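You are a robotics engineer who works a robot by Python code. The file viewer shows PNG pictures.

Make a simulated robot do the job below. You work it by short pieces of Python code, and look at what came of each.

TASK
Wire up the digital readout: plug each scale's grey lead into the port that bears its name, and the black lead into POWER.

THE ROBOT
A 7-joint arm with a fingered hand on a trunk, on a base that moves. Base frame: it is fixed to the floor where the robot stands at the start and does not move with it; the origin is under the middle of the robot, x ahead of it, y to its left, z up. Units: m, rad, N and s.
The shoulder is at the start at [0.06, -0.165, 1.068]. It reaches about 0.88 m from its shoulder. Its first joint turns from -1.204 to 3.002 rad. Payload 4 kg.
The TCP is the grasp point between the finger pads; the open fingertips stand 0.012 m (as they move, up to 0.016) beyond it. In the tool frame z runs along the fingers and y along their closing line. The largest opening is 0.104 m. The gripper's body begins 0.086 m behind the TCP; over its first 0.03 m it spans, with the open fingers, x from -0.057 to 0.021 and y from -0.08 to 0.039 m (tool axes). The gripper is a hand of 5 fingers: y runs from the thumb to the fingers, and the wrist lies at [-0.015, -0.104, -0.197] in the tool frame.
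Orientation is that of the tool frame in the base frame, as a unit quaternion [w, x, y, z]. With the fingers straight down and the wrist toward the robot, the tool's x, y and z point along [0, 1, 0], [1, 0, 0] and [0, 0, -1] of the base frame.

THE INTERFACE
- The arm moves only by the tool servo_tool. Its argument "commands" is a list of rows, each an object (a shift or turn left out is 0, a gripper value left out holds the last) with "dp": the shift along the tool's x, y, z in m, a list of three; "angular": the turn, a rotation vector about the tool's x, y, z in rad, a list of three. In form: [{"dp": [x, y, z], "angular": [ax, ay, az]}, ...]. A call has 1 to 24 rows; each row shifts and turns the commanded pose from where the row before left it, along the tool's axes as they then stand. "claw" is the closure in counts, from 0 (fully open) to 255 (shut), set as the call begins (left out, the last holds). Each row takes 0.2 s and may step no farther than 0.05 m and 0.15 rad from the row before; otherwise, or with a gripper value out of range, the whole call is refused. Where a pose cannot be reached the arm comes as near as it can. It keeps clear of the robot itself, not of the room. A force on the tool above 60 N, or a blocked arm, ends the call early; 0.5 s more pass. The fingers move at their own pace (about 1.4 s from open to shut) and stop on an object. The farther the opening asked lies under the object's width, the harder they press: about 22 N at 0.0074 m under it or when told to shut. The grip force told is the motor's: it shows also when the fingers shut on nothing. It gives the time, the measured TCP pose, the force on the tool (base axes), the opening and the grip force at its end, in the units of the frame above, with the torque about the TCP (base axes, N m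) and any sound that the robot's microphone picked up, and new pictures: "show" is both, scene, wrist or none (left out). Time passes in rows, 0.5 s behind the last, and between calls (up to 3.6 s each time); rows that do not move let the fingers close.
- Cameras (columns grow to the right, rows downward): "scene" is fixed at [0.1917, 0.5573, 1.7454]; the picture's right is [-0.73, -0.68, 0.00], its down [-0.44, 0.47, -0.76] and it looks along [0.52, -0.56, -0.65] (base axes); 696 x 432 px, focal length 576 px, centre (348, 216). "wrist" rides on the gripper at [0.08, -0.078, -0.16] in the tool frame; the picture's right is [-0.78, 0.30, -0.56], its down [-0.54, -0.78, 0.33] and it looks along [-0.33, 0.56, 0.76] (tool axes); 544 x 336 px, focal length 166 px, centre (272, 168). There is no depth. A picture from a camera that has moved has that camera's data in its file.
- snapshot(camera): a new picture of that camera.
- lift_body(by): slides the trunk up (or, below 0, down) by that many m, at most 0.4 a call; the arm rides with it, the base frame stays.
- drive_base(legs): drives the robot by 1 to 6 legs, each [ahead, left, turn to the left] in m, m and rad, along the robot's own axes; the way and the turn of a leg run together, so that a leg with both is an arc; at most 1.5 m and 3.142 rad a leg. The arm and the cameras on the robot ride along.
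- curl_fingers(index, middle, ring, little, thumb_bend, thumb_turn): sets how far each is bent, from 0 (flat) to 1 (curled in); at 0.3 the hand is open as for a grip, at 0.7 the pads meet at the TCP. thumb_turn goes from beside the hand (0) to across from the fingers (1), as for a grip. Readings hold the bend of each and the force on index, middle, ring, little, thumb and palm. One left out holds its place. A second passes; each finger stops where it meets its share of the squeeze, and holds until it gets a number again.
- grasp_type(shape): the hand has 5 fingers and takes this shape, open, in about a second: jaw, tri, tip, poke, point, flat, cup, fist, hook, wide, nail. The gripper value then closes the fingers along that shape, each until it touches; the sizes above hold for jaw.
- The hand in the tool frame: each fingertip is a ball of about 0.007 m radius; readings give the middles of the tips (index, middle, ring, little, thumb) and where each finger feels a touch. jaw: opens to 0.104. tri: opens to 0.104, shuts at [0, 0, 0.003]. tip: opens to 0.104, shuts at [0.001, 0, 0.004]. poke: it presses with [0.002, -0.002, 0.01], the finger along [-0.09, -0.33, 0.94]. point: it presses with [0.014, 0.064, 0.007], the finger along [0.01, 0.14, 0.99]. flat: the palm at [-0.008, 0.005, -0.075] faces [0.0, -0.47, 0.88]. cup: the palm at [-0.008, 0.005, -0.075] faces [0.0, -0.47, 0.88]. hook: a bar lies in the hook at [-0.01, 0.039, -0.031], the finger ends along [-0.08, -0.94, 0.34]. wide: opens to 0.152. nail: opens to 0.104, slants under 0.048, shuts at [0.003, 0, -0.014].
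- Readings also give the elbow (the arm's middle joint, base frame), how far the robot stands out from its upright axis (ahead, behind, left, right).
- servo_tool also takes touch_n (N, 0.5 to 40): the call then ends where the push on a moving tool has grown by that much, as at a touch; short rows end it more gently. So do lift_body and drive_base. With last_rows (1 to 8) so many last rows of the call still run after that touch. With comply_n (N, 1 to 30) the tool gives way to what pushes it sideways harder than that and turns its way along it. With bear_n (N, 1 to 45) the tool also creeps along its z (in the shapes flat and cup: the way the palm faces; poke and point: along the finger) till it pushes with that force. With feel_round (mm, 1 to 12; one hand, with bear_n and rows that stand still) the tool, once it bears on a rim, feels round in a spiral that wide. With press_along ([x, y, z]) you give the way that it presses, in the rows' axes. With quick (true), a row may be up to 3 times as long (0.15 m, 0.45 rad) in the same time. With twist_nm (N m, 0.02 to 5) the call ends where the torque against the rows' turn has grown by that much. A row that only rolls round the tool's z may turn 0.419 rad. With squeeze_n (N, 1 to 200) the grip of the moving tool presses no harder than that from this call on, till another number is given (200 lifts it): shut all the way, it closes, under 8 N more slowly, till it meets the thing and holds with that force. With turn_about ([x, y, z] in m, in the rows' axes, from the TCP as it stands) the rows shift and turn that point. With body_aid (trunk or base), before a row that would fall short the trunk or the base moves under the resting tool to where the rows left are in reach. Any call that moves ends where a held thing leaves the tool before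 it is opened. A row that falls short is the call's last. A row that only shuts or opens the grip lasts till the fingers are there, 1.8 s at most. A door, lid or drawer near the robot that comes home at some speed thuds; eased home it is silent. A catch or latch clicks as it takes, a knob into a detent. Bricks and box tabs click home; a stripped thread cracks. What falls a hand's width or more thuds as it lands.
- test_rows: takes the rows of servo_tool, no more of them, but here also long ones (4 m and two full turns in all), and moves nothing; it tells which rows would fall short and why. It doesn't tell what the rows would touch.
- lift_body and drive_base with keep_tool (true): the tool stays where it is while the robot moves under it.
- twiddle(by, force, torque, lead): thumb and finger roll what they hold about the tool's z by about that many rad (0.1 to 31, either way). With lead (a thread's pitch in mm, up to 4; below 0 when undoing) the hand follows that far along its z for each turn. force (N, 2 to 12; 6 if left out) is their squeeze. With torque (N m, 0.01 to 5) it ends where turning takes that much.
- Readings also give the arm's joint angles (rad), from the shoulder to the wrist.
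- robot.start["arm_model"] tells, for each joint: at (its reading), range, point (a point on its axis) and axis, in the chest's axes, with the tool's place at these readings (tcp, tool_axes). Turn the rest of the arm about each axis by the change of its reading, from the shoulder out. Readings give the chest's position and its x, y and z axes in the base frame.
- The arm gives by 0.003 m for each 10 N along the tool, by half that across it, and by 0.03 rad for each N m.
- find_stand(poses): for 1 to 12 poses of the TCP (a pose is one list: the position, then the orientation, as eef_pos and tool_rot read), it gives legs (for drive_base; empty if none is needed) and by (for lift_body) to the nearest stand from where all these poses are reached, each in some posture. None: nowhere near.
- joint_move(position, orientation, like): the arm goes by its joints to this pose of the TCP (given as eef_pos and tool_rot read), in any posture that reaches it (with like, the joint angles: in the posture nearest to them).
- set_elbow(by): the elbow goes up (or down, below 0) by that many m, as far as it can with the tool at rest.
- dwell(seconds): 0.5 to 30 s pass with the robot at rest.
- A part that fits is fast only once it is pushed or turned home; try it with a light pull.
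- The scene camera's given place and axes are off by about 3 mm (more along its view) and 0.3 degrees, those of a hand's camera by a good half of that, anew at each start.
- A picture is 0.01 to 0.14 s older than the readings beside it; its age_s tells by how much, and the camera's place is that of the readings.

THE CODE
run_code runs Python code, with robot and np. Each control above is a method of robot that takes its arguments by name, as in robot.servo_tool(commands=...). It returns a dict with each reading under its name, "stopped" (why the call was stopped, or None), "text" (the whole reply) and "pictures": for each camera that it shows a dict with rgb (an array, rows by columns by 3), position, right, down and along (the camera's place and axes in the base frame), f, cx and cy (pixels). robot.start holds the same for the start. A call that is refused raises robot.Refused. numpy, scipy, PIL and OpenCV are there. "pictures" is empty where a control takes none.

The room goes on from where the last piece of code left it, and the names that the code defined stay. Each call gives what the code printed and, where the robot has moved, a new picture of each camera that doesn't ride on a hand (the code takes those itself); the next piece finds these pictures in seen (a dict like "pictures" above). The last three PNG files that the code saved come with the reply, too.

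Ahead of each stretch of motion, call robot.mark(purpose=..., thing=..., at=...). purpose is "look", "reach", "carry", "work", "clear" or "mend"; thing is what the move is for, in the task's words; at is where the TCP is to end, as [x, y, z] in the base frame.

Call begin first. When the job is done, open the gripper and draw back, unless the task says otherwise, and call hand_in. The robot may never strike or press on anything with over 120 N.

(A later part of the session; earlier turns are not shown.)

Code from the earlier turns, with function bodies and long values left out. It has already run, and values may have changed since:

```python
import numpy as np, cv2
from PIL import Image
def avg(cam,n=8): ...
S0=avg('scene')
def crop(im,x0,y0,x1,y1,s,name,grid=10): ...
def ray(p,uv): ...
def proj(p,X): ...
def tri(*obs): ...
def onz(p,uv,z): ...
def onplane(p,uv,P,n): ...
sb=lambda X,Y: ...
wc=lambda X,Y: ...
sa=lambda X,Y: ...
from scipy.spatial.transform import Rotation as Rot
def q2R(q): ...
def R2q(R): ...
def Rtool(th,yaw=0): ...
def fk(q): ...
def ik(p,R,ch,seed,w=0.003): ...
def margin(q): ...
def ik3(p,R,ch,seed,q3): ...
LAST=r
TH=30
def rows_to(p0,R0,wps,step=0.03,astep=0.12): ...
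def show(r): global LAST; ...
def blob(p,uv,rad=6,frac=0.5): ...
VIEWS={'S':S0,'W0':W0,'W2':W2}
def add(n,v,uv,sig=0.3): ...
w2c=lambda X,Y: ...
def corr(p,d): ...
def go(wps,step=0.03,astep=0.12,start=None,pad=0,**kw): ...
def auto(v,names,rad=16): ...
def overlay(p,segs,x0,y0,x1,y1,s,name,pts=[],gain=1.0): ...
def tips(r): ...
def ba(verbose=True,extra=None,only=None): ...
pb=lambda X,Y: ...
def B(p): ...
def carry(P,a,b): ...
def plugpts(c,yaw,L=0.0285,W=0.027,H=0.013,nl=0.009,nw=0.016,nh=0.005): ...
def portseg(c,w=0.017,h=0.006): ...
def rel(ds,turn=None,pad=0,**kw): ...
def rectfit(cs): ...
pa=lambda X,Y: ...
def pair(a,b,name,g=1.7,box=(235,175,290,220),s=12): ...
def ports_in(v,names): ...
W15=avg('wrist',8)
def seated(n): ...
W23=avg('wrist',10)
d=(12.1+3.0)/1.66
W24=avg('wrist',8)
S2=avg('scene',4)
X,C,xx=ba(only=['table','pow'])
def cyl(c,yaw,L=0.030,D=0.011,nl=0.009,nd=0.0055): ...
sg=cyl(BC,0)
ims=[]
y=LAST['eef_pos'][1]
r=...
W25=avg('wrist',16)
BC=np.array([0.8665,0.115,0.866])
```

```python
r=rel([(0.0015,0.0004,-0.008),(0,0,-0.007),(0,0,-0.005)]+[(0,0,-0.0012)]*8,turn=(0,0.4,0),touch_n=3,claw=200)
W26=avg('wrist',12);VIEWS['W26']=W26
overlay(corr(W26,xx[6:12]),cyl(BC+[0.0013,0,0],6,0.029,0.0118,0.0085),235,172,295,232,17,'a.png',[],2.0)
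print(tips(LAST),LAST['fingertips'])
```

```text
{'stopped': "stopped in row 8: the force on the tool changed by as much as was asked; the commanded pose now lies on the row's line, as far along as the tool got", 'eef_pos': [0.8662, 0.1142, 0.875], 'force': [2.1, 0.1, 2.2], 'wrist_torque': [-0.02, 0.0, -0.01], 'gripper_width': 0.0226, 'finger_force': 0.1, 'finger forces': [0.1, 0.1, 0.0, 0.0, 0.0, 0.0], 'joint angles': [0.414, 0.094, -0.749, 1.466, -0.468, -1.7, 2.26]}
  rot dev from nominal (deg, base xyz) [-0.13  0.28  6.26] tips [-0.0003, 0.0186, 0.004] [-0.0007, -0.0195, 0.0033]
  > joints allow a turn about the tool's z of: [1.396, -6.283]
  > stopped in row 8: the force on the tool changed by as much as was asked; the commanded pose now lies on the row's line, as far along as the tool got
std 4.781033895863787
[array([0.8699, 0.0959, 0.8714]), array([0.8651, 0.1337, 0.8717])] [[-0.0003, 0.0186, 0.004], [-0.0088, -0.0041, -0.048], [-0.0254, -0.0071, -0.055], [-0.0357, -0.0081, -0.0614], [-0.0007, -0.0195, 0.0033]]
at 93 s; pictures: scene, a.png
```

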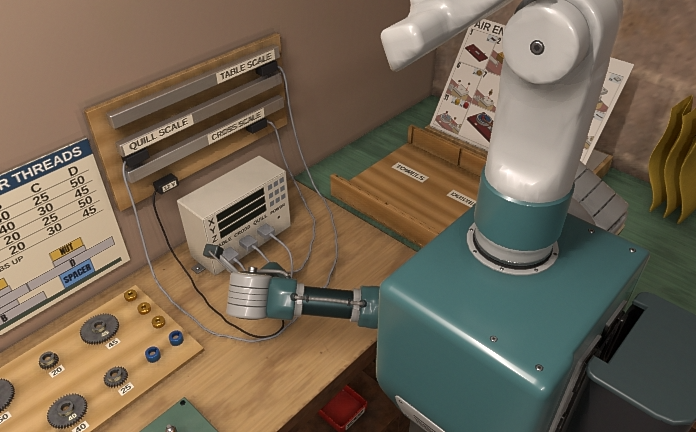

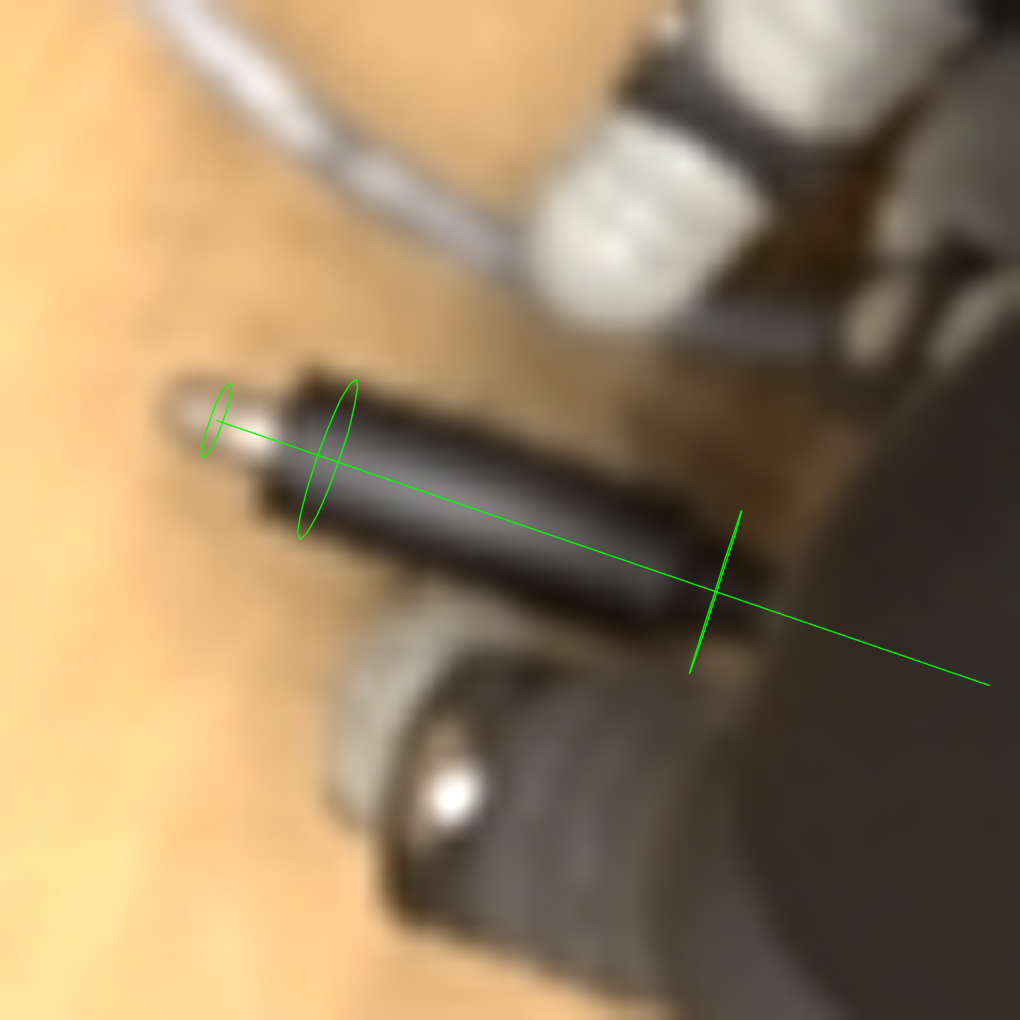

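```python
S3=avg('scene',4)
crop(S2['rgb'],225,240,345,320,8,'a.png',10)
crop(np.clip(W25['rgb']*1.5,0,255).astype(np.uint8),180,120,320,230,7,'b.png',10)
crop(np.clip(W26['rgb']*1.5,0,255).astype(np.uint8),180,110,320,220,7,'c.png',10)
r=robot.dwell(seconds=1.0);show(r)
```

```text
std 0.6102743784228236
{'stopped': None, 'eef_pos': [0.8661, 0.1141, 0.8747], 'force': [0.6, -0.2, 2.1], 'wrist_torque': [0.01, -0.02, 0.04], 'gripper_width': 0.0253, 'finger_force': 0.0, 'finger forces': [0.0, 0.0, 0.0, 0.0, 0.0, 0.0], 'joint angles': [0.412, 0.094, -0.749, 1.466, -0.468, -1.7, 2.26]}
  rot dev from nominal (deg, base xyz) [-0.02  0.28  6.29] tips [0.0, 0.0182, 0.0026] [-0.0004, -0.02, 0.0029]
  > mean force: [1.15, -0.12, 1.83]
at 94 s; pictures: scene, a.png, b.png, c.png
```

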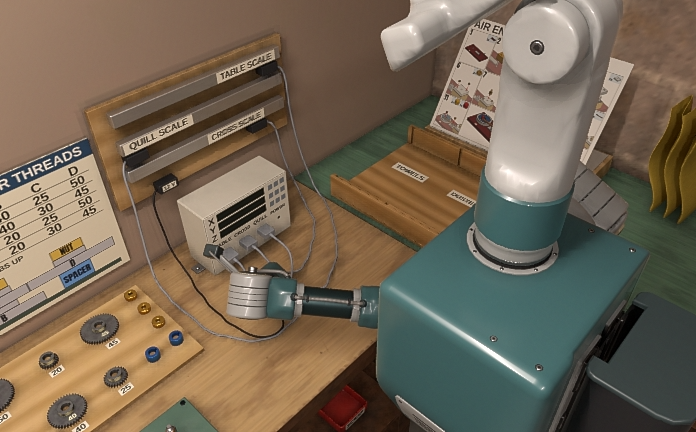

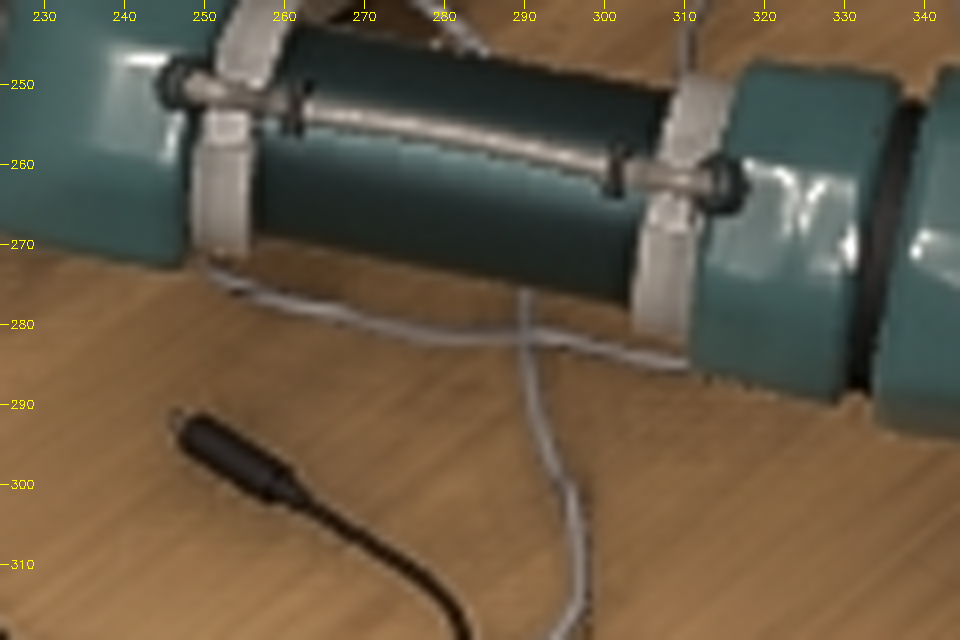

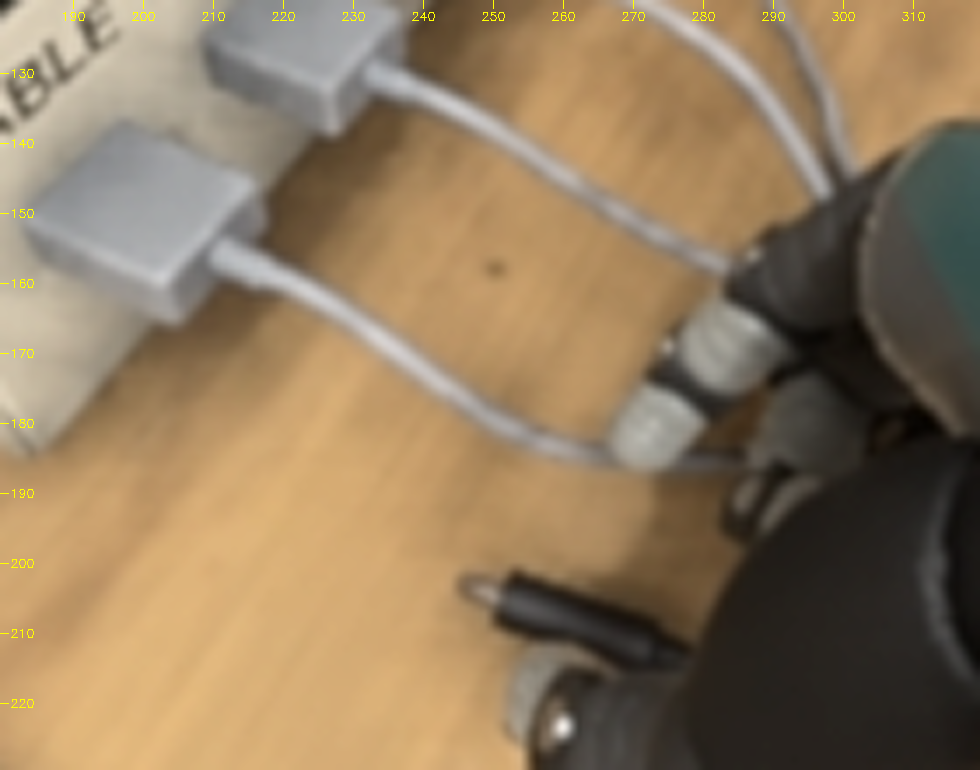

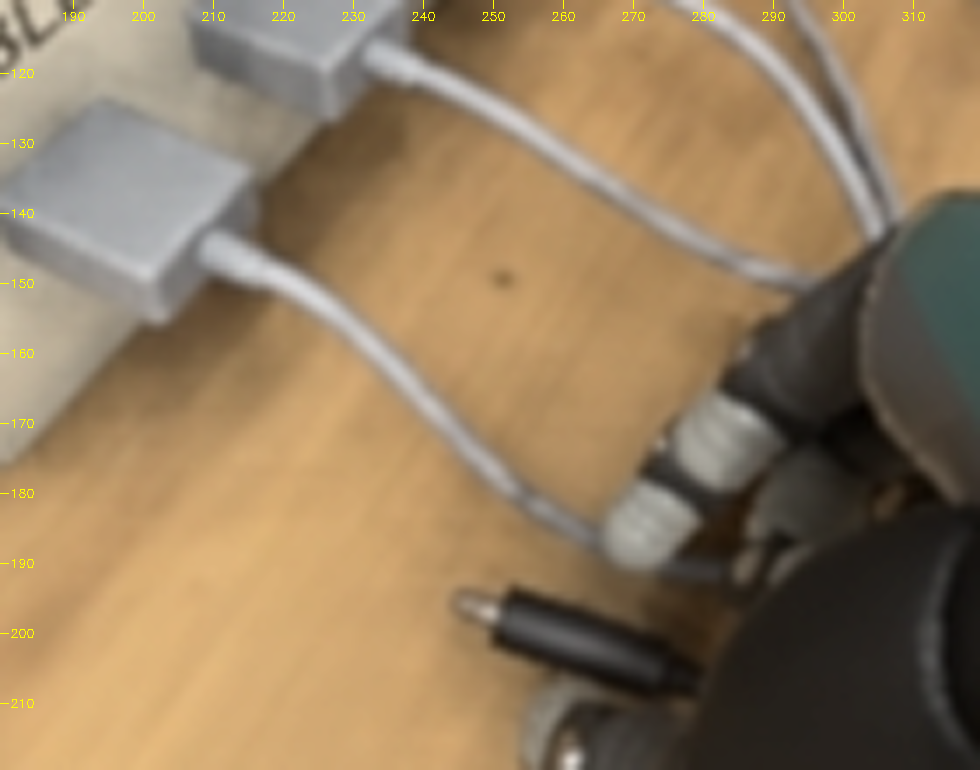

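```python
from scipy.interpolate import interp1d
def dens(P,n=200):
    P=np.array(P,float);t=np.r_[0,np.cumsum(np.linalg.norm(np.diff(P,axis=0),axis=1))];return interp1d(t,P,axis=0,kind='quadratic')(np.linspace(0,t[-1],n))
sc=dens([(225+a/8,240+b/8) for a,b in [(205,270),(245,290),(290,305),(350,316),(400,332),(460,339),(530,335),(600,350),(685,365)]])
c25=corr(W25,xx[6:12]);c26=corr(W26,xx[6:12])
for a,b in [(400,355),(450,392),(500,425),(550,448),(600,458),(650,462),(700,463),(745,462)]:
    uv=np.array([180+a/7,120+b/7]);best=min(((np.abs(np.array(t[1])).sum(),t[0]) for t in (tri((c25,uv),(C['S'],s)) for s in sc)),key=lambda z:z[0]);print('before',best[1],round(best[0],2))
for a,b in [(500,480),(550,520),(600,545),(680,567),(725,572)]:
    print('now',onz(c26,np.array([180+a/7,110+b/7]),0.8622))
for a,b in [(495,615),(672,668),(452,600)]: print('black',onz(c26,np.array([180+a/7,110+b/7]),0.866))
print(tips(LAST))
```

```text
before [0.9299 0.0744 0.859 ] 1.01
before [0.9064 0.0909 0.8868] 3.04
before [0.8891 0.1027 0.9074] 4.35
before [0.8766 0.1108 0.9226] 4.2
before [0.8673 0.1159 0.9341] 2.36
before [0.8598 0.1193 0.9427] 0.05
before [0.8548 0.1103 0.9315] 0.06
before [0.8493 0.1056 0.9284] 0.06
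now [0.8995 0.0909 0.8622]
now [0.8872 0.0943 0.8622]
now [0.8767 0.0948 0.8622]
now [0.8616 0.0923 0.8622]
now [0.8537 0.0895 0.8622]
black [0.8867 0.1171 0.866 ]
black [0.8552 0.1125 0.866 ]
black [0.8947 0.1179 0.866 ]
[array([0.8694, 0.0962, 0.8724]), array([0.865 , 0.1341, 0.872 ])]
at 94 s; pictures: none, as the robot has not moved
```

```python
robot.mark(purpose='mend',thing="black lead",at=[0.866,0.114,0.891])
r=rel([(0,-0.001,0.006),(0,0,0.006),(0,0,0.004)])
W27=avg('wrist',12)
crop(np.clip(W27['rgb']*1.5,0,255).astype(np.uint8),180,110,320,230,7,'c.png',10)
c27=corr(W27,xx[6:12])
overlay(c27,cyl(BC+[0.003,0,0],6,0.029,0.0118,0.0085),235,172,295,232,17,'a.png',[],2.0)
```

```text
{'stopped': None, 'eef_pos': [0.8651, 0.1113, 0.8903], 'force': [0.1, -0.3, 0.3], 'wrist_torque': [0.01, -0.02, -0.01], 'gripper_width': 0.0219, 'finger_force': 0.1, 'finger forces': [0.1, 0.1, 0.0, 0.0, 0.0, 0.0], 'joint angles': [0.417, 0.096, -0.74, 1.51, -0.468, -1.737, 2.231]}
  rot dev from nominal (deg, base xyz) [-0.02  0.4   6.29] tips [-0.0006, 0.018, 0.0037] [-0.0004, -0.02, 0.0029]
  > joints allow a turn about the tool's z of: [1.396, -6.283]
std 4.066846517828944
at 95 s; pictures: scene, c.png, a.png
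```

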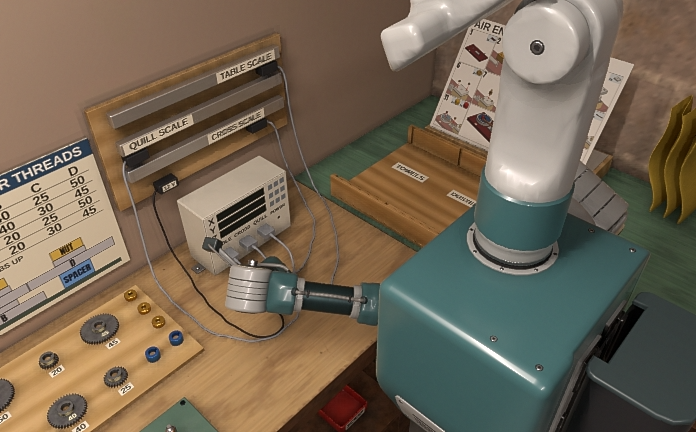

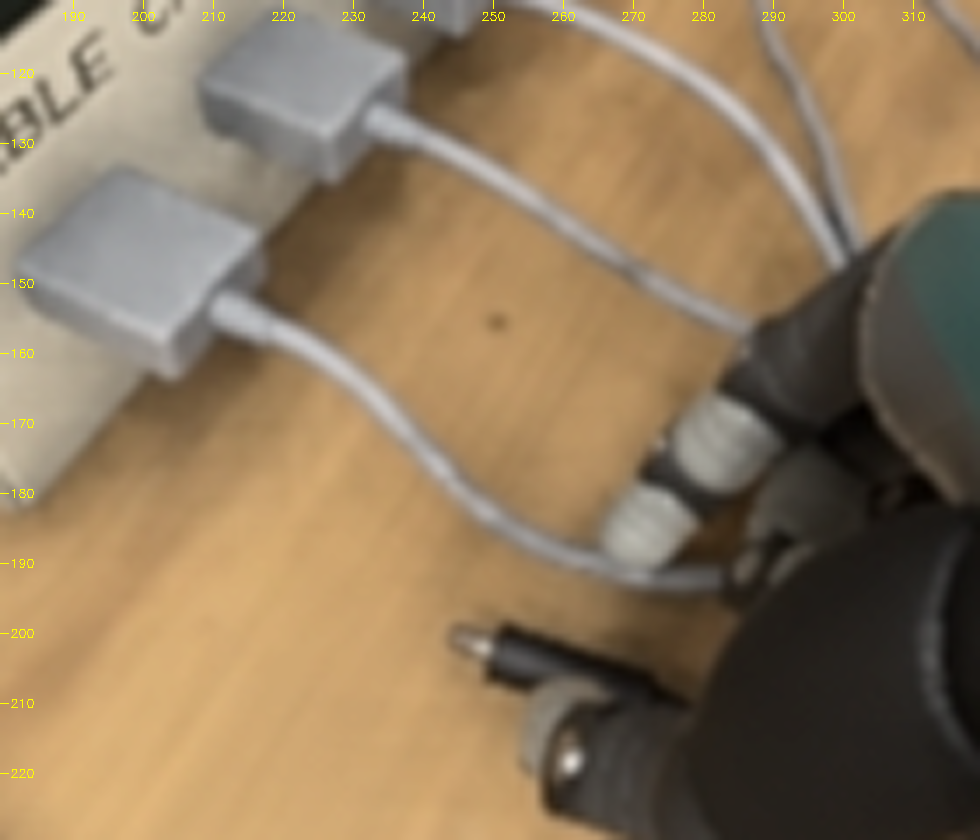

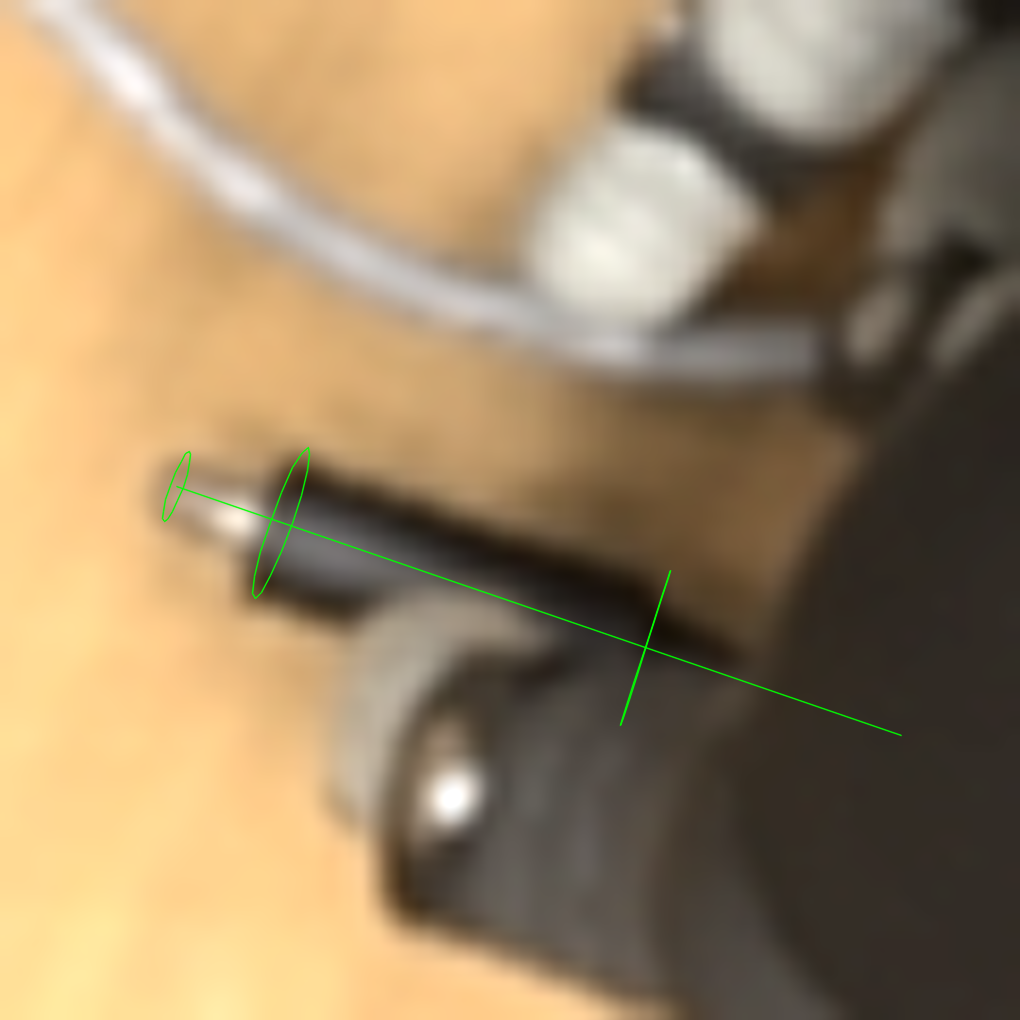

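```python
VIEWS['W27']=W27
for v in ('W25','W26','W27'):
    auto(v,['spot','spot2'],5) if False else None
    p=corr(VIEWS[v],xx[6:12])
    for n,rad in [('spot',4),('spot2',5),('pow',3),('k0',9),('k3',8),('k6',7)]:
        uv=proj(p,X[n])
        if 10<uv[0]<534 and 10<uv[1]<326:
            b=blob(VIEWS[v],uv,rad);print(v,n,(b-uv).round(2),end='; ')
            if np.abs(b-uv).max()<3.5: add(n,v,b,0.3)
    print()
X,C,xx=ba(only=['spot','spot2','pow','k0','k3','k6'])
def trace(p,xs,y0,y1):
    im=p['rgb'].astype(float);g=(im[...,2]+3)/(im[...,0]+3);out=[]
    for x,(a,b) in zip(xs,zip(y0,y1)):
        c=g[a:b,x];w=np.clip(c-(c.min()+0.4*(c.max()-c.min())),0,None);out.append((x+.5,a+.5+(w*np.arange(len(c))).sum()/w.sum()))
    return np.array(out)
xs=[240,245,250,255,260,263,278,281]
for v,ys in [('W25',[174,177,181,183,185,185,187,186]),('W26',[167,172,177,182,186,187,191,191]),('W27',[174,179,183,186,188,189,192,192])]:
    t=trace(VIEWS[v],xs,[y-4 for y in ys],[y+5 for y in ys])
    print(v,[tuple(onz(C[v],u,0.8622)[:2].round(4).tolist()) for u in t])
    print('   z=.875',[tuple(onz(C[v],u,0.875)[:2].round(4).tolist()) for u in t])
    print('   tcp by view',carry({'W25':[0.8626,0.1134,0.8967],'W26':[0.8662,0.1142,0.875],'W27':[0.8651,0.1113,0.8903]}[v],corr(VIEWS[v],xx[6:12]),C[v]))
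overlay(C['W26'],cyl(BC+[0.003,0,0],6,0.029,0.0118,0.0085),235,172,295,232,17,'a.png',[],2.0)
```

```text
W25 spot [-0.77  0.11]; W25 spot2 [-0.51  0.21]; W25 pow [-0.9   0.55]; W25 k0 [-1.04  0.95]; W25 k3 [-1.    0.74]; W25 k6 [-0.95  0.64]; 
W26 spot [-1.03 -0.17]; W26 spot2 [-2.12  0.07]; W26 pow [-1.14 -0.15]; W26 k3 [-1.32 -0.43]; W26 k6 [-1.29 -0.43]; 
W27 spot [-0.56  0.35]; W27 spot2 [-1.22  0.34]; W27 pow [-0.5  0.3]; W27 k0 [-0.77  0.57]; W27 k3 [-0.69  0.42]; W27 k6 [-0.73  0.58]; 
scene [-0.0009 -0.0003 -0.0001 -0.0008 -0.0033  0.003 ] wrist [ 0.0005  0.0005 -0.0002  0.0017  0.0027 -0.0001] cost 23.473748771677638
spot [0.9213 0.0449 0.86  ] {'S': [-0.0, 0.0], 'W2': [0.0, -0.0], 'W3': [-0.1, -0.0], 'W4': [0.1, -0.0], 'W10': [0.0, -0.0], 'W12': [-0.0, -0.0], 'W25': [0.1, 0.1], 'W26': [0.0, 0.0], 'W27': [-0.0, -0.0]}
spot2 [1.076  0.1929 0.861 ] {'W20': [0.0, -0.0], 'W6': [0.0, 0.0], 'S': [-0.1, -0.1], 'W25': [-0.1, 0.1], 'W26': [0.0, -0.0], 'W27': [0.1, 0.0]}
pow [ 0.9771 -0.0538  0.9103] {'S': [-0.1, 0.1], 'W0': [0.2, 0.0], 'W2': [0.1, 0.0], 'W3': [-0.0, 0.0], 'W4': [-0.0, -0.0], 'W6': [0.0, -0.1], 'W10': [0.0, -0.0], 'W13': [-0.0, 0.1], 'W12': [-0.0, 0.0], 'W20': [0.1, -0.2], 'W17': [-0.0, -0.1], 'W25': [0.1, -0.1], 'W26': [0.0, -0.1], 'W27': [-0.1, 0.1]}
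k0 [ 0.9774 -0.0397  1.0028] {'S': [0.1, -0.1], 'W2': [-0.0, -0.0], 'W13': [0.0, -0.1], 'W6': [-0.0, 0.2], 'W17': [0.0, 0.1], 'W25': [0.0, -0.1], 'W27': [0.0, -0.0]}
k3 [ 0.9774 -0.0397  0.9804] {'S': [0.1, -0.0], 'W2': [-0.0, 0.0], 'W10': [-0.0, 0.1], 'W13': [-0.1, -0.0], 'W6': [0.1, -0.2], 'W17': [-0.0, 0.1], 'W25': [0.1, -0.0], 'W26': [0.0, 0.0], 'W27': [0.0, 0.0]}
k6 [ 0.9775 -0.0398  0.9579] {'S': [0.0, 0.0], 'W2': [-0.0, 0.0], 'W3': [-0.0, 0.0], 'W10': [-0.0, 0.0], 'W13': [-0.0, 0.0], 'W6': [-0.0, -0.2], 'W12': [0.0, 0.1], 'W17': [-0.0, 0.0], 'W25': [0.1, -0.0], 'W26': [0.0, 0.1], 'W27': [0.1, -0.1]}
W25 [(0.9217, 0.0774), (0.9121, 0.0797), (0.9028, 0.0815), (0.8944, 0.082), (0.8867, 0.0813), (0.8822, 0.0805), (0.8622, 0.0716), (0.8577, 0.0708)]
   z=.875 [(0.917, 0.0842), (0.9079, 0.0863), (0.8992, 0.088), (0.8913, 0.0885), (0.884, 0.0878), (0.8799, 0.087), (0.861, 0.0786), (0.8568, 0.0779)]
   tcp by view [0.8619 0.1134 0.8974]
W26 [(0.9203, 0.0811), (0.9101, 0.0857), (0.9005, 0.0895), (0.8917, 0.0923), (0.8838, 0.0936), (0.8793, 0.0939), (0.8589, 0.0917), (0.8552, 0.0904)]
   z=.875 [(0.9154, 0.0883), (0.9059, 0.0926), (0.897, 0.0962), (0.8887, 0.0988), (0.8813, 0.1), (0.8771, 0.1003), (0.8582, 0.0982), (0.8547, 0.097)]
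   tcp by view [0.8654 0.1139 0.8748]
W27 [(0.9186, 0.083), (0.9082, 0.0872), (0.8986, 0.0903), (0.8901, 0.0917), (0.8825, 0.0915), (0.8782, 0.0908), (0.8577, 0.0856), (0.8539, 0.0838)]
   z=.875 [(0.9141, 0.0896), (0.9044, 0.0935), (0.8954, 0.0964), (0.8874, 0.0977), (0.8802, 0.0975), (0.8762, 0.0969), (0.857, 0.092), (0.8534, 0.0903)]
   tcp by view [0.8649 0.1108 0.8905]
at 95 s; pictures: a.png
```

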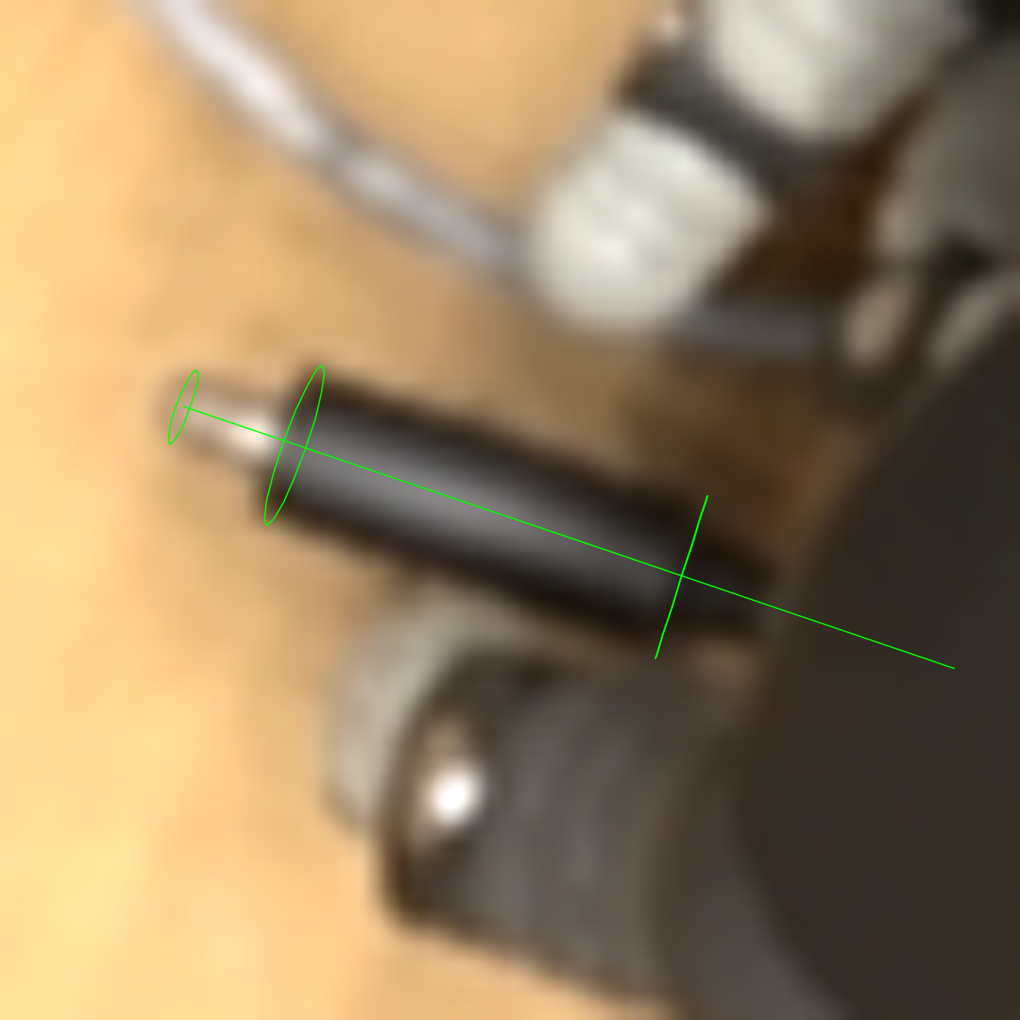

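```python
robot.mark(purpose='reach',thing="black lead",at=[0.866,0.115,0.872])
r=rel([(0.0008,0.003,0.001),(0.0007,0.0023,-0.001),(0,0,-0.005),(0,0,-0.005),(0,0,-0.003)]+[(0,0,-0.0012)]*8,touch_n=3,claw=213)
W28=avg('wrist',12);VIEWS['W28']=W28
BC=np.array([0.8698,0.1151,0.866])
overlay(corr(W28,xx[6:12]),cyl(BC,6,0.029,0.0118,0.0085),235,172,295,232,17,'a.png',[],2.0)
crop(np.clip(W28['rgb']*1.5,0,255).astype(np.uint8),180,110,320,230,7,'c.png',10)
print(tips(LAST),LAST['fingertips'])
```

```text
{'stopped': "stopped in row 11: the force on the tool changed by as much as was asked; the commanded pose now lies on the row's line, as far along as the tool got", 'eef_pos': [0.8659, 0.1189, 0.8745], 'force': [0.7, -0.6, 2.2], 'wrist_torque': [-0.04, 0.01, 0.01], 'gripper_width': 0.0173, 'finger_force': 0.0, 'finger forces': [0.0, 0.0, 0.0, 0.0, 0.0, 0.0], 'joint angles': [0.414, 0.077, -0.744, 1.45, -0.482, -1.695, 2.258]}
  rot dev from nominal (deg, base xyz) [-0.02  0.28  6.29] tips [-0.0001, 0.0157, 0.0044] [-0.0003, -0.0174, 0.0028]
  > joints allow a turn about the tool's z of: [1.396, -6.283]
  > stopped in row 11: the force on the tool changed by as much as was asked; the commanded pose now lies on the row's line, as far along as the tool got
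std 5.090386788472269
[array([0.8697, 0.1035, 0.8706]), array([0.8651, 0.1363, 0.8719])] [[-0.0001, 0.0157, 0.0044], [-0.0088, -0.0041, -0.048], [-0.0254, -0.0071, -0.055], [-0.037, -0.0085, -0.0619], [-0.0003, -0.0174, 0.0028]]
at 98 s; pictures: scene, a.png, c.png
```

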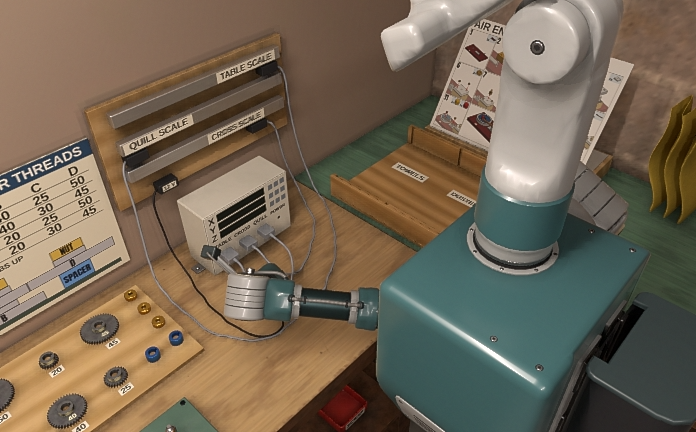

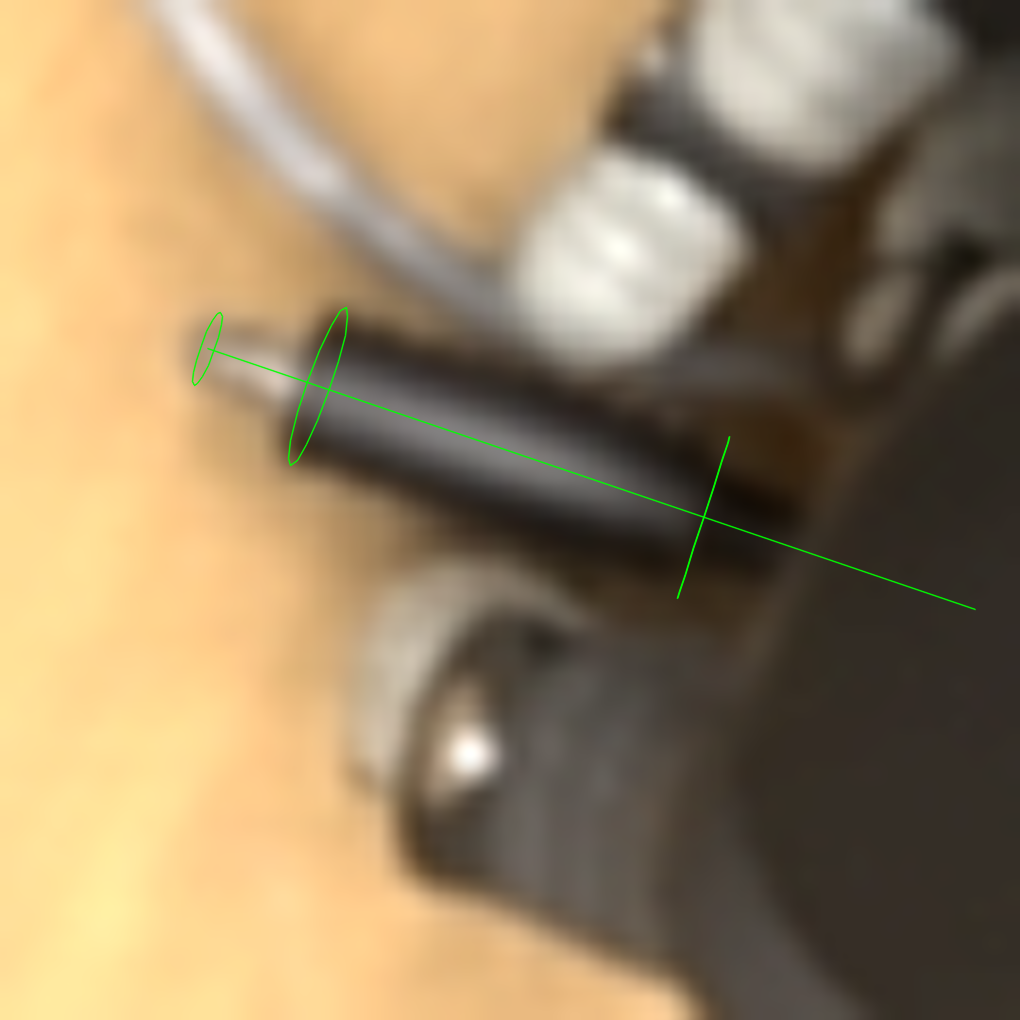

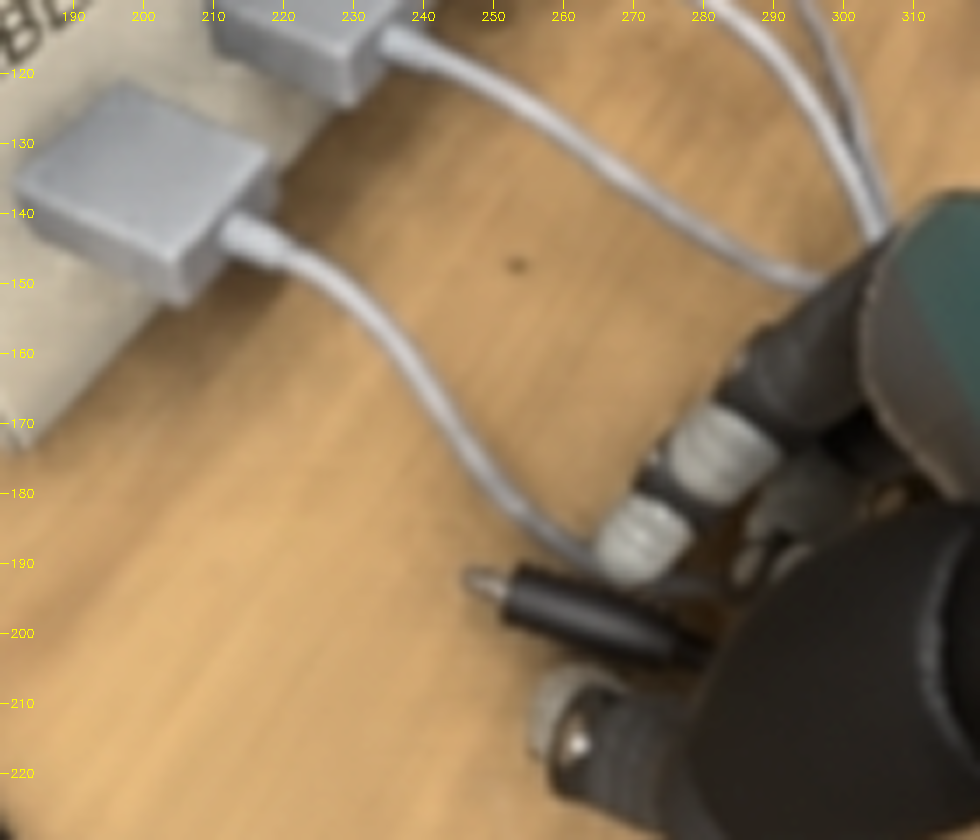

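```python
robot.mark(purpose='mend',thing="table scale's grey lead, swept clear of the black lead's plug",at=[0.866,0.104,0.905])
r=rel([(0,-0.002,0.002),(0,-0.002,0.0015)])
r=rel([(0,-0.004,0),(0,-0.004,0),(0,-0.004,0),(0,-0.001,0.003),(0,0,0.008),(0,0,0.009),(0,0,0.009)],claw=125)
W29=avg('wrist',12);VIEWS['W29']=W29
crop(np.clip(W29['rgb']*1.5,0,255).astype(np.uint8),180,120,320,240,7,'c.png',10)
print(tips(LAST))
```

```text
{'stopped': None, 'eef_pos': [0.8658, 0.1132, 0.8771], 'force': [0.4, 0.5, -0.1], 'wrist_torque': [-0.02, 0.04, 0.03], 'gripper_width': 0.0172, 'finger_force': 0.1, 'finger forces': [0.1, 0.0, 0.1, 0.0, 0.1, 0.0], 'joint angles': [0.408, 0.086, -0.738, 1.47, -0.478, -1.702, 2.25]}
  rot dev from nominal (deg, base xyz) [-0.02  0.28  6.29] tips [-0.0001, 0.0157, 0.0044] [-0.0003, -0.0174, 0.0028]
  > joints allow a turn about the tool's z of: [1.396, -6.283]
{'stopped': None, 'eef_pos': [0.865, 0.1019, 0.9053], 'force': [-0.3, -0.1, -0.5], 'wrist_torque': [0.0, 0.01, 0.02], 'gripper_width': 0.0526, 'finger_force': 0.1, 'finger forces': [0.0, 0.1, 0.0, 0.0, 0.0, 0.1], 'joint angles': [0.414, 0.112, -0.707, 1.562, -0.468, -1.758, 2.183]}
  rot dev from nominal (deg, base xyz) [-0.02  0.4   6.29] tips [-0.0009, 0.033, 0.0041] [0.0003, -0.0353, 0.0023]
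  > joints allow a turn about the tool's z of: [1.571, -6.283]
std 3.920068108846748
[array([0.8698, 0.0692, 0.9013]), array([0.8625, 0.1371, 0.9034])]
at 101 s; pictures: scene, c.png
```

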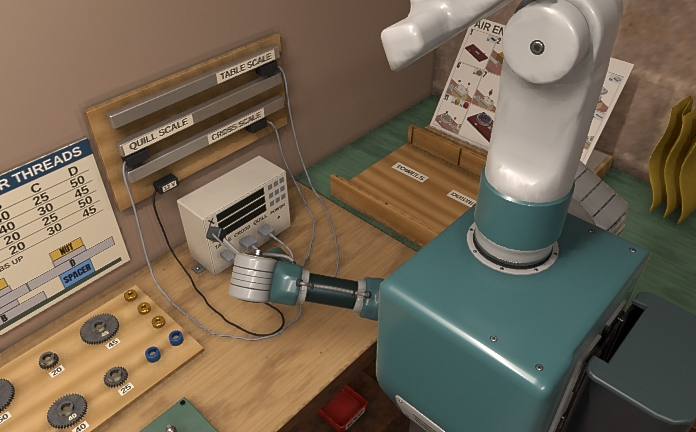

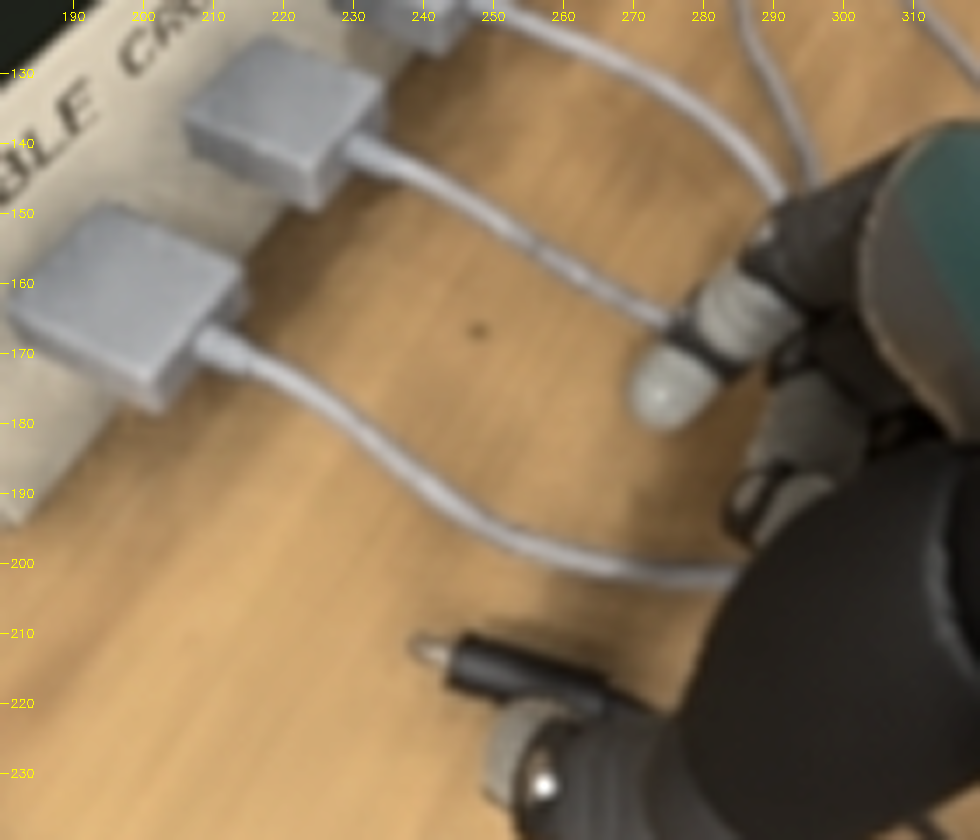

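```python
def addview(v,items=[('spot',4),('spot2',5),('pow',3),('k0',9),('k3',8),('k6',7)]):
    p=corr(VIEWS[v],xx[6:12])
    for n,rad in items:
        uv=proj(p,X[n])
        if 10<uv[0]<534 and 10<uv[1]<326:
            b=blob(VIEWS[v],uv,rad);print(v,n,(b-uv).round(2),end='; ')
            if np.abs(b-uv).max()<3.5: add(n,v,b,0.3)
    print()
addview('W29');X,C,xx=ba(only=['pow'])
t=trace(W29,[250,255,260,265,270,275,280],[190,193,195,196,197,197,197],[201,204,205,206,207,207,207])
for z in (0.8622,0.875,0.885): print(z,[tuple(onz(C['W29'],u,z)[:2].round(4).tolist()) for u in t])
print('tcp by view',carry(LAST['eef_pos'],corr(W29,xx[6:12]),C['W29']))
overlay(C['W29'],cyl(BC,6,0.029,0.0118,0.0085),230,185,290,235,17,'a.png',[],2.0)
```

```text
W29 spot [ 0.78 -0.19]; W29 spot2 [ 1.39 -0.45]; W29 pow [0.6 0.2]; W29 k0 [1.  0.2]; W29 k3 [0.89 0.11]; W29 k6 [0.83 0.08]; 
scene [-0.0009 -0.0003  0.0002 -0.0008 -0.0033  0.003 ] wrist [ 0.0004  0.0005 -0.0002  0.0018  0.0027 -0.0001] cost 24.504610737956575
pow [ 0.977  -0.0538  0.9103] {'S': [-0.1, 0.1], 'W0': [0.2, 0.0], 'W2': [0.1, 0.0], 'W3': [-0.0, 0.0], 'W4': [-0.0, 0.0], 'W6': [0.0, -0.1], 'W10': [0.0, 0.0], 'W13': [-0.1, 0.1], 'W12': [-0.0, 0.0], 'W20': [0.1, -0.2], 'W17': [-0.0, -0.0], 'W25': [0.1, -0.1], 'W26': [0.0, -0.1], 'W27': [-0.1, 0.1], 'W29': [0.1, -0.1]}
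0.8622 [(0.8947, 0.0878), (0.8867, 0.0877), (0.8793, 0.0866), (0.872, 0.0853), (0.8651, 0.0831), (0.8581, 0.0811), (0.8515, 0.0782)]
0.875 [(0.8919, 0.0929), (0.8844, 0.0928), (0.8774, 0.0918), (0.8706, 0.0905), (0.864, 0.0885), (0.8575, 0.0866), (0.8512, 0.0838)]
0.885 [(0.8898, 0.0969), (0.8827, 0.0967), (0.876, 0.0958), (0.8694, 0.0945), (0.8632, 0.0926), (0.857, 0.0908), (0.851, 0.0882)]
tcp by view [0.8656 0.1024 0.9054]
at 101 s; pictures: a.png
```

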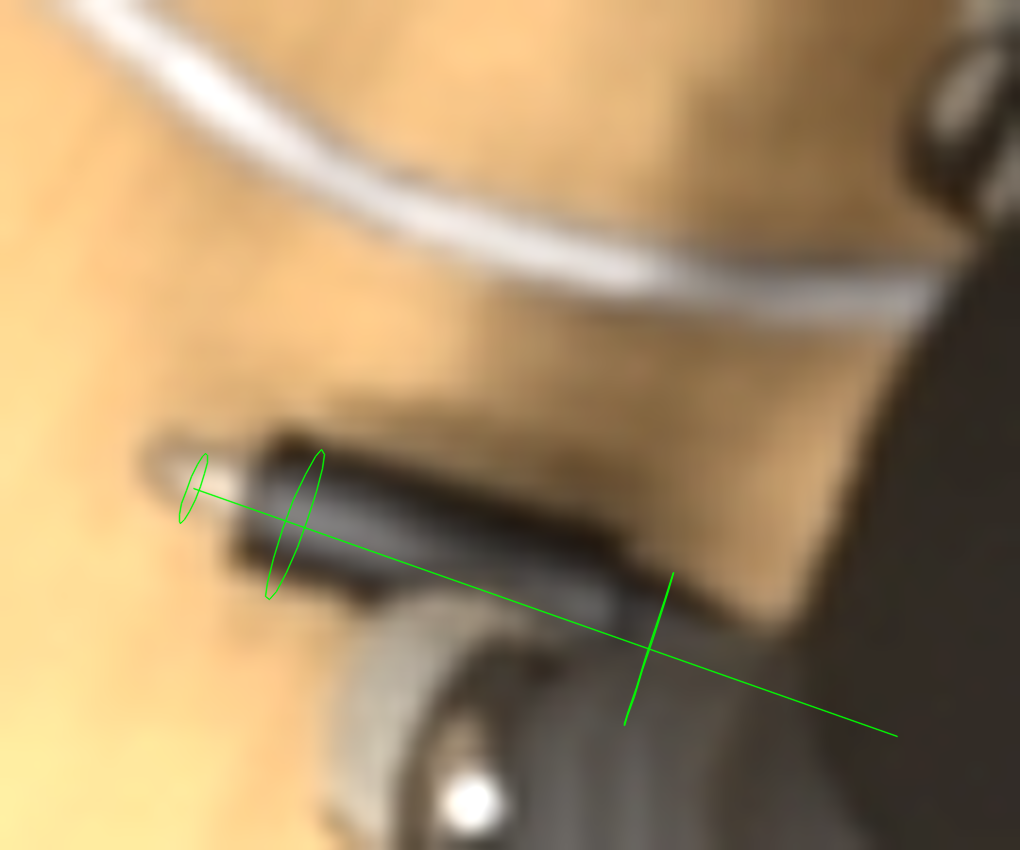

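```python
BC=np.array([0.8732,0.1142,0.866])
robot.mark(purpose='reach',thing="black lead",at=[0.869,0.114,0.872])
r=rel([(0.001,0.008,0),(0.001,0.009,0),(0.001,0.006,-0.003),(0,0,-0.008),(0,-0.0015,-0.006)],turn=(0,0,-0.8),claw=213)
W30=avg('wrist',12);VIEWS['W30']=W30
addview('W30');X,C,xx=ba(verbose=False)
tv=carry(LAST['eef_pos'],corr(W30,xx[6:12]),C['W30']);print('tcp by view',tv,[t+tv-LAST['eef_pos'] for t in tips(LAST)])
overlay(C['W30'],cyl(BC,5,0.029,0.0118,0.0085),235,165,295,225,17,'a.png',[],2.0)
```

```text
{'stopped': None, 'eef_pos': [0.8679, 0.1243, 0.8888], 'force': [0.5, 0.0, 0.3], 'wrist_torque': [-0.01, 0.0, 0.01], 'gripper_width': 0.0163, 'finger_force': 0.1, 'finger forces': [0.0, 0.0, 0.0, 0.0, 0.1, 0.0], 'joint angles': [0.429, 0.059, -0.737, 1.464, -0.485, -1.735, 2.244]}
  rot dev from nominal (deg, base xyz) [0.07 0.42 5.48] tips [-0.0001, 0.015, 0.0044] [-0.0006, -0.017, 0.0025]
  > joints allow a turn about the tool's z of: [1.396, -6.283]
std 5.161050581644025
W30 spot [-0.25  0.64]; W30 spot2 [-0.97  1.  ]; W30 pow [-0.24  0.42]; W30 k0 [-0.44  0.44]; W30 k3 [-0.41  0.57]; W30 k6 [-0.36  0.51]; 
tcp by view [0.868  0.1235 0.8888] [array([0.8715, 0.1088, 0.8849]), array([0.8671, 0.1405, 0.8864])]
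at 103 s; pictures: scene, a.png
```

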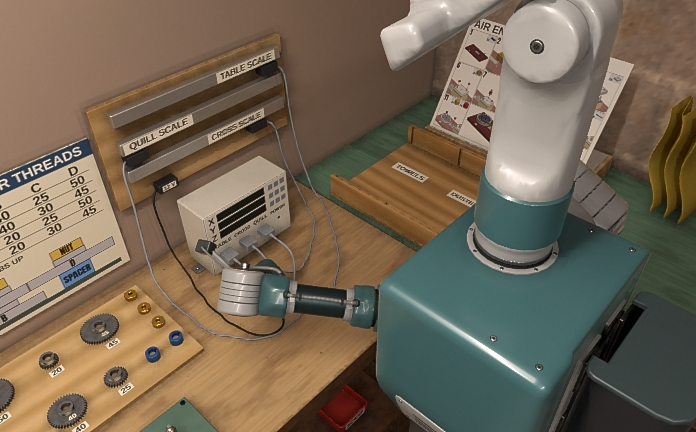

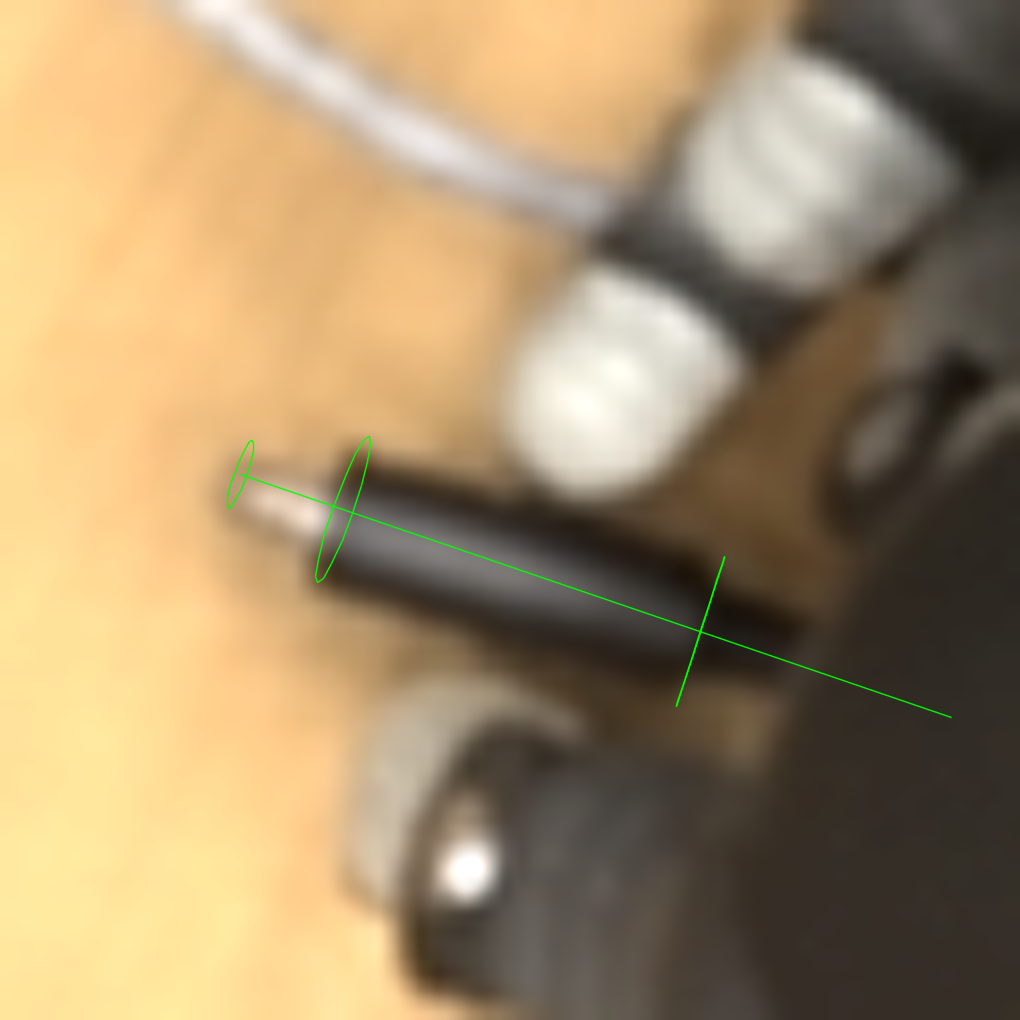

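```python
r=rel([(0.0004,-0.003,-0.003),(0.0003,-0.003,-0.002),(0,-0.0022,-0.003),(0,0,-0.003)]+[(0,0,-0.0012)]*8,turn=(0,0,1.8),touch_n=3)
W31=avg('wrist',12);VIEWS['W31']=W31
addview('W31');X,C,xx=ba(verbose=False)
tv=carry(LAST['eef_pos'],corr(W31,xx[6:12]),C['W31']);print('tcp by view',tv,[t+tv-LAST['eef_pos'] for t in tips(LAST)])
BC=np.array([0.8735,0.1148,0.866])
overlay(C['W31'],cyl(BC,7.5,0.029,0.0118,0.0085),235,165,295,225,17,'a.png',[],2.0)
```

```text
{'stopped': "stopped in row 11: the force on the tool changed by as much as was asked; the commanded pose now lies on the row's line, as far along as the tool got", 'eef_pos': [0.8685, 0.1154, 0.8732], 'force': [0.1, 0.2, 0.6], 'wrist_torque': [0.0, -0.03, 0.01], 'gripper_width': 0.0171, 'finger_force': 0.0, 'finger forces': [0.1, 0.0, 0.0, 0.0, 0.0, 0.0], 'joint angles': [0.407, 0.087, -0.733, 1.456, -0.478, -1.674, 2.241]}
  rot dev from nominal (deg, base xyz) [-0.04  0.4   7.23] tips [0.0009, 0.0152, 0.0037] [-0.0006, -0.017, 0.0025]
  > joints allow a turn about the tool's z of: [1.396, -6.283]
  > stopped in row 11: the force on the tool changed by as much as was asked; the commanded pose now lies on the row's line, as far along as the tool got
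std 4.170652248366103
W31 spot [0.79 0.27]; W31 spot2 [ 1.12 -0.04]; W31 pow [0.72 0.2 ]; W31 k3 [1.19 0.14]; W31 k6 [0.98 0.17]; 
tcp by view [0.8694 0.1155 0.8731] [array([0.8739, 0.1007, 0.8704]), array([0.8679, 0.1324, 0.8707])]
at 105 s; pictures: scene, a.png
```

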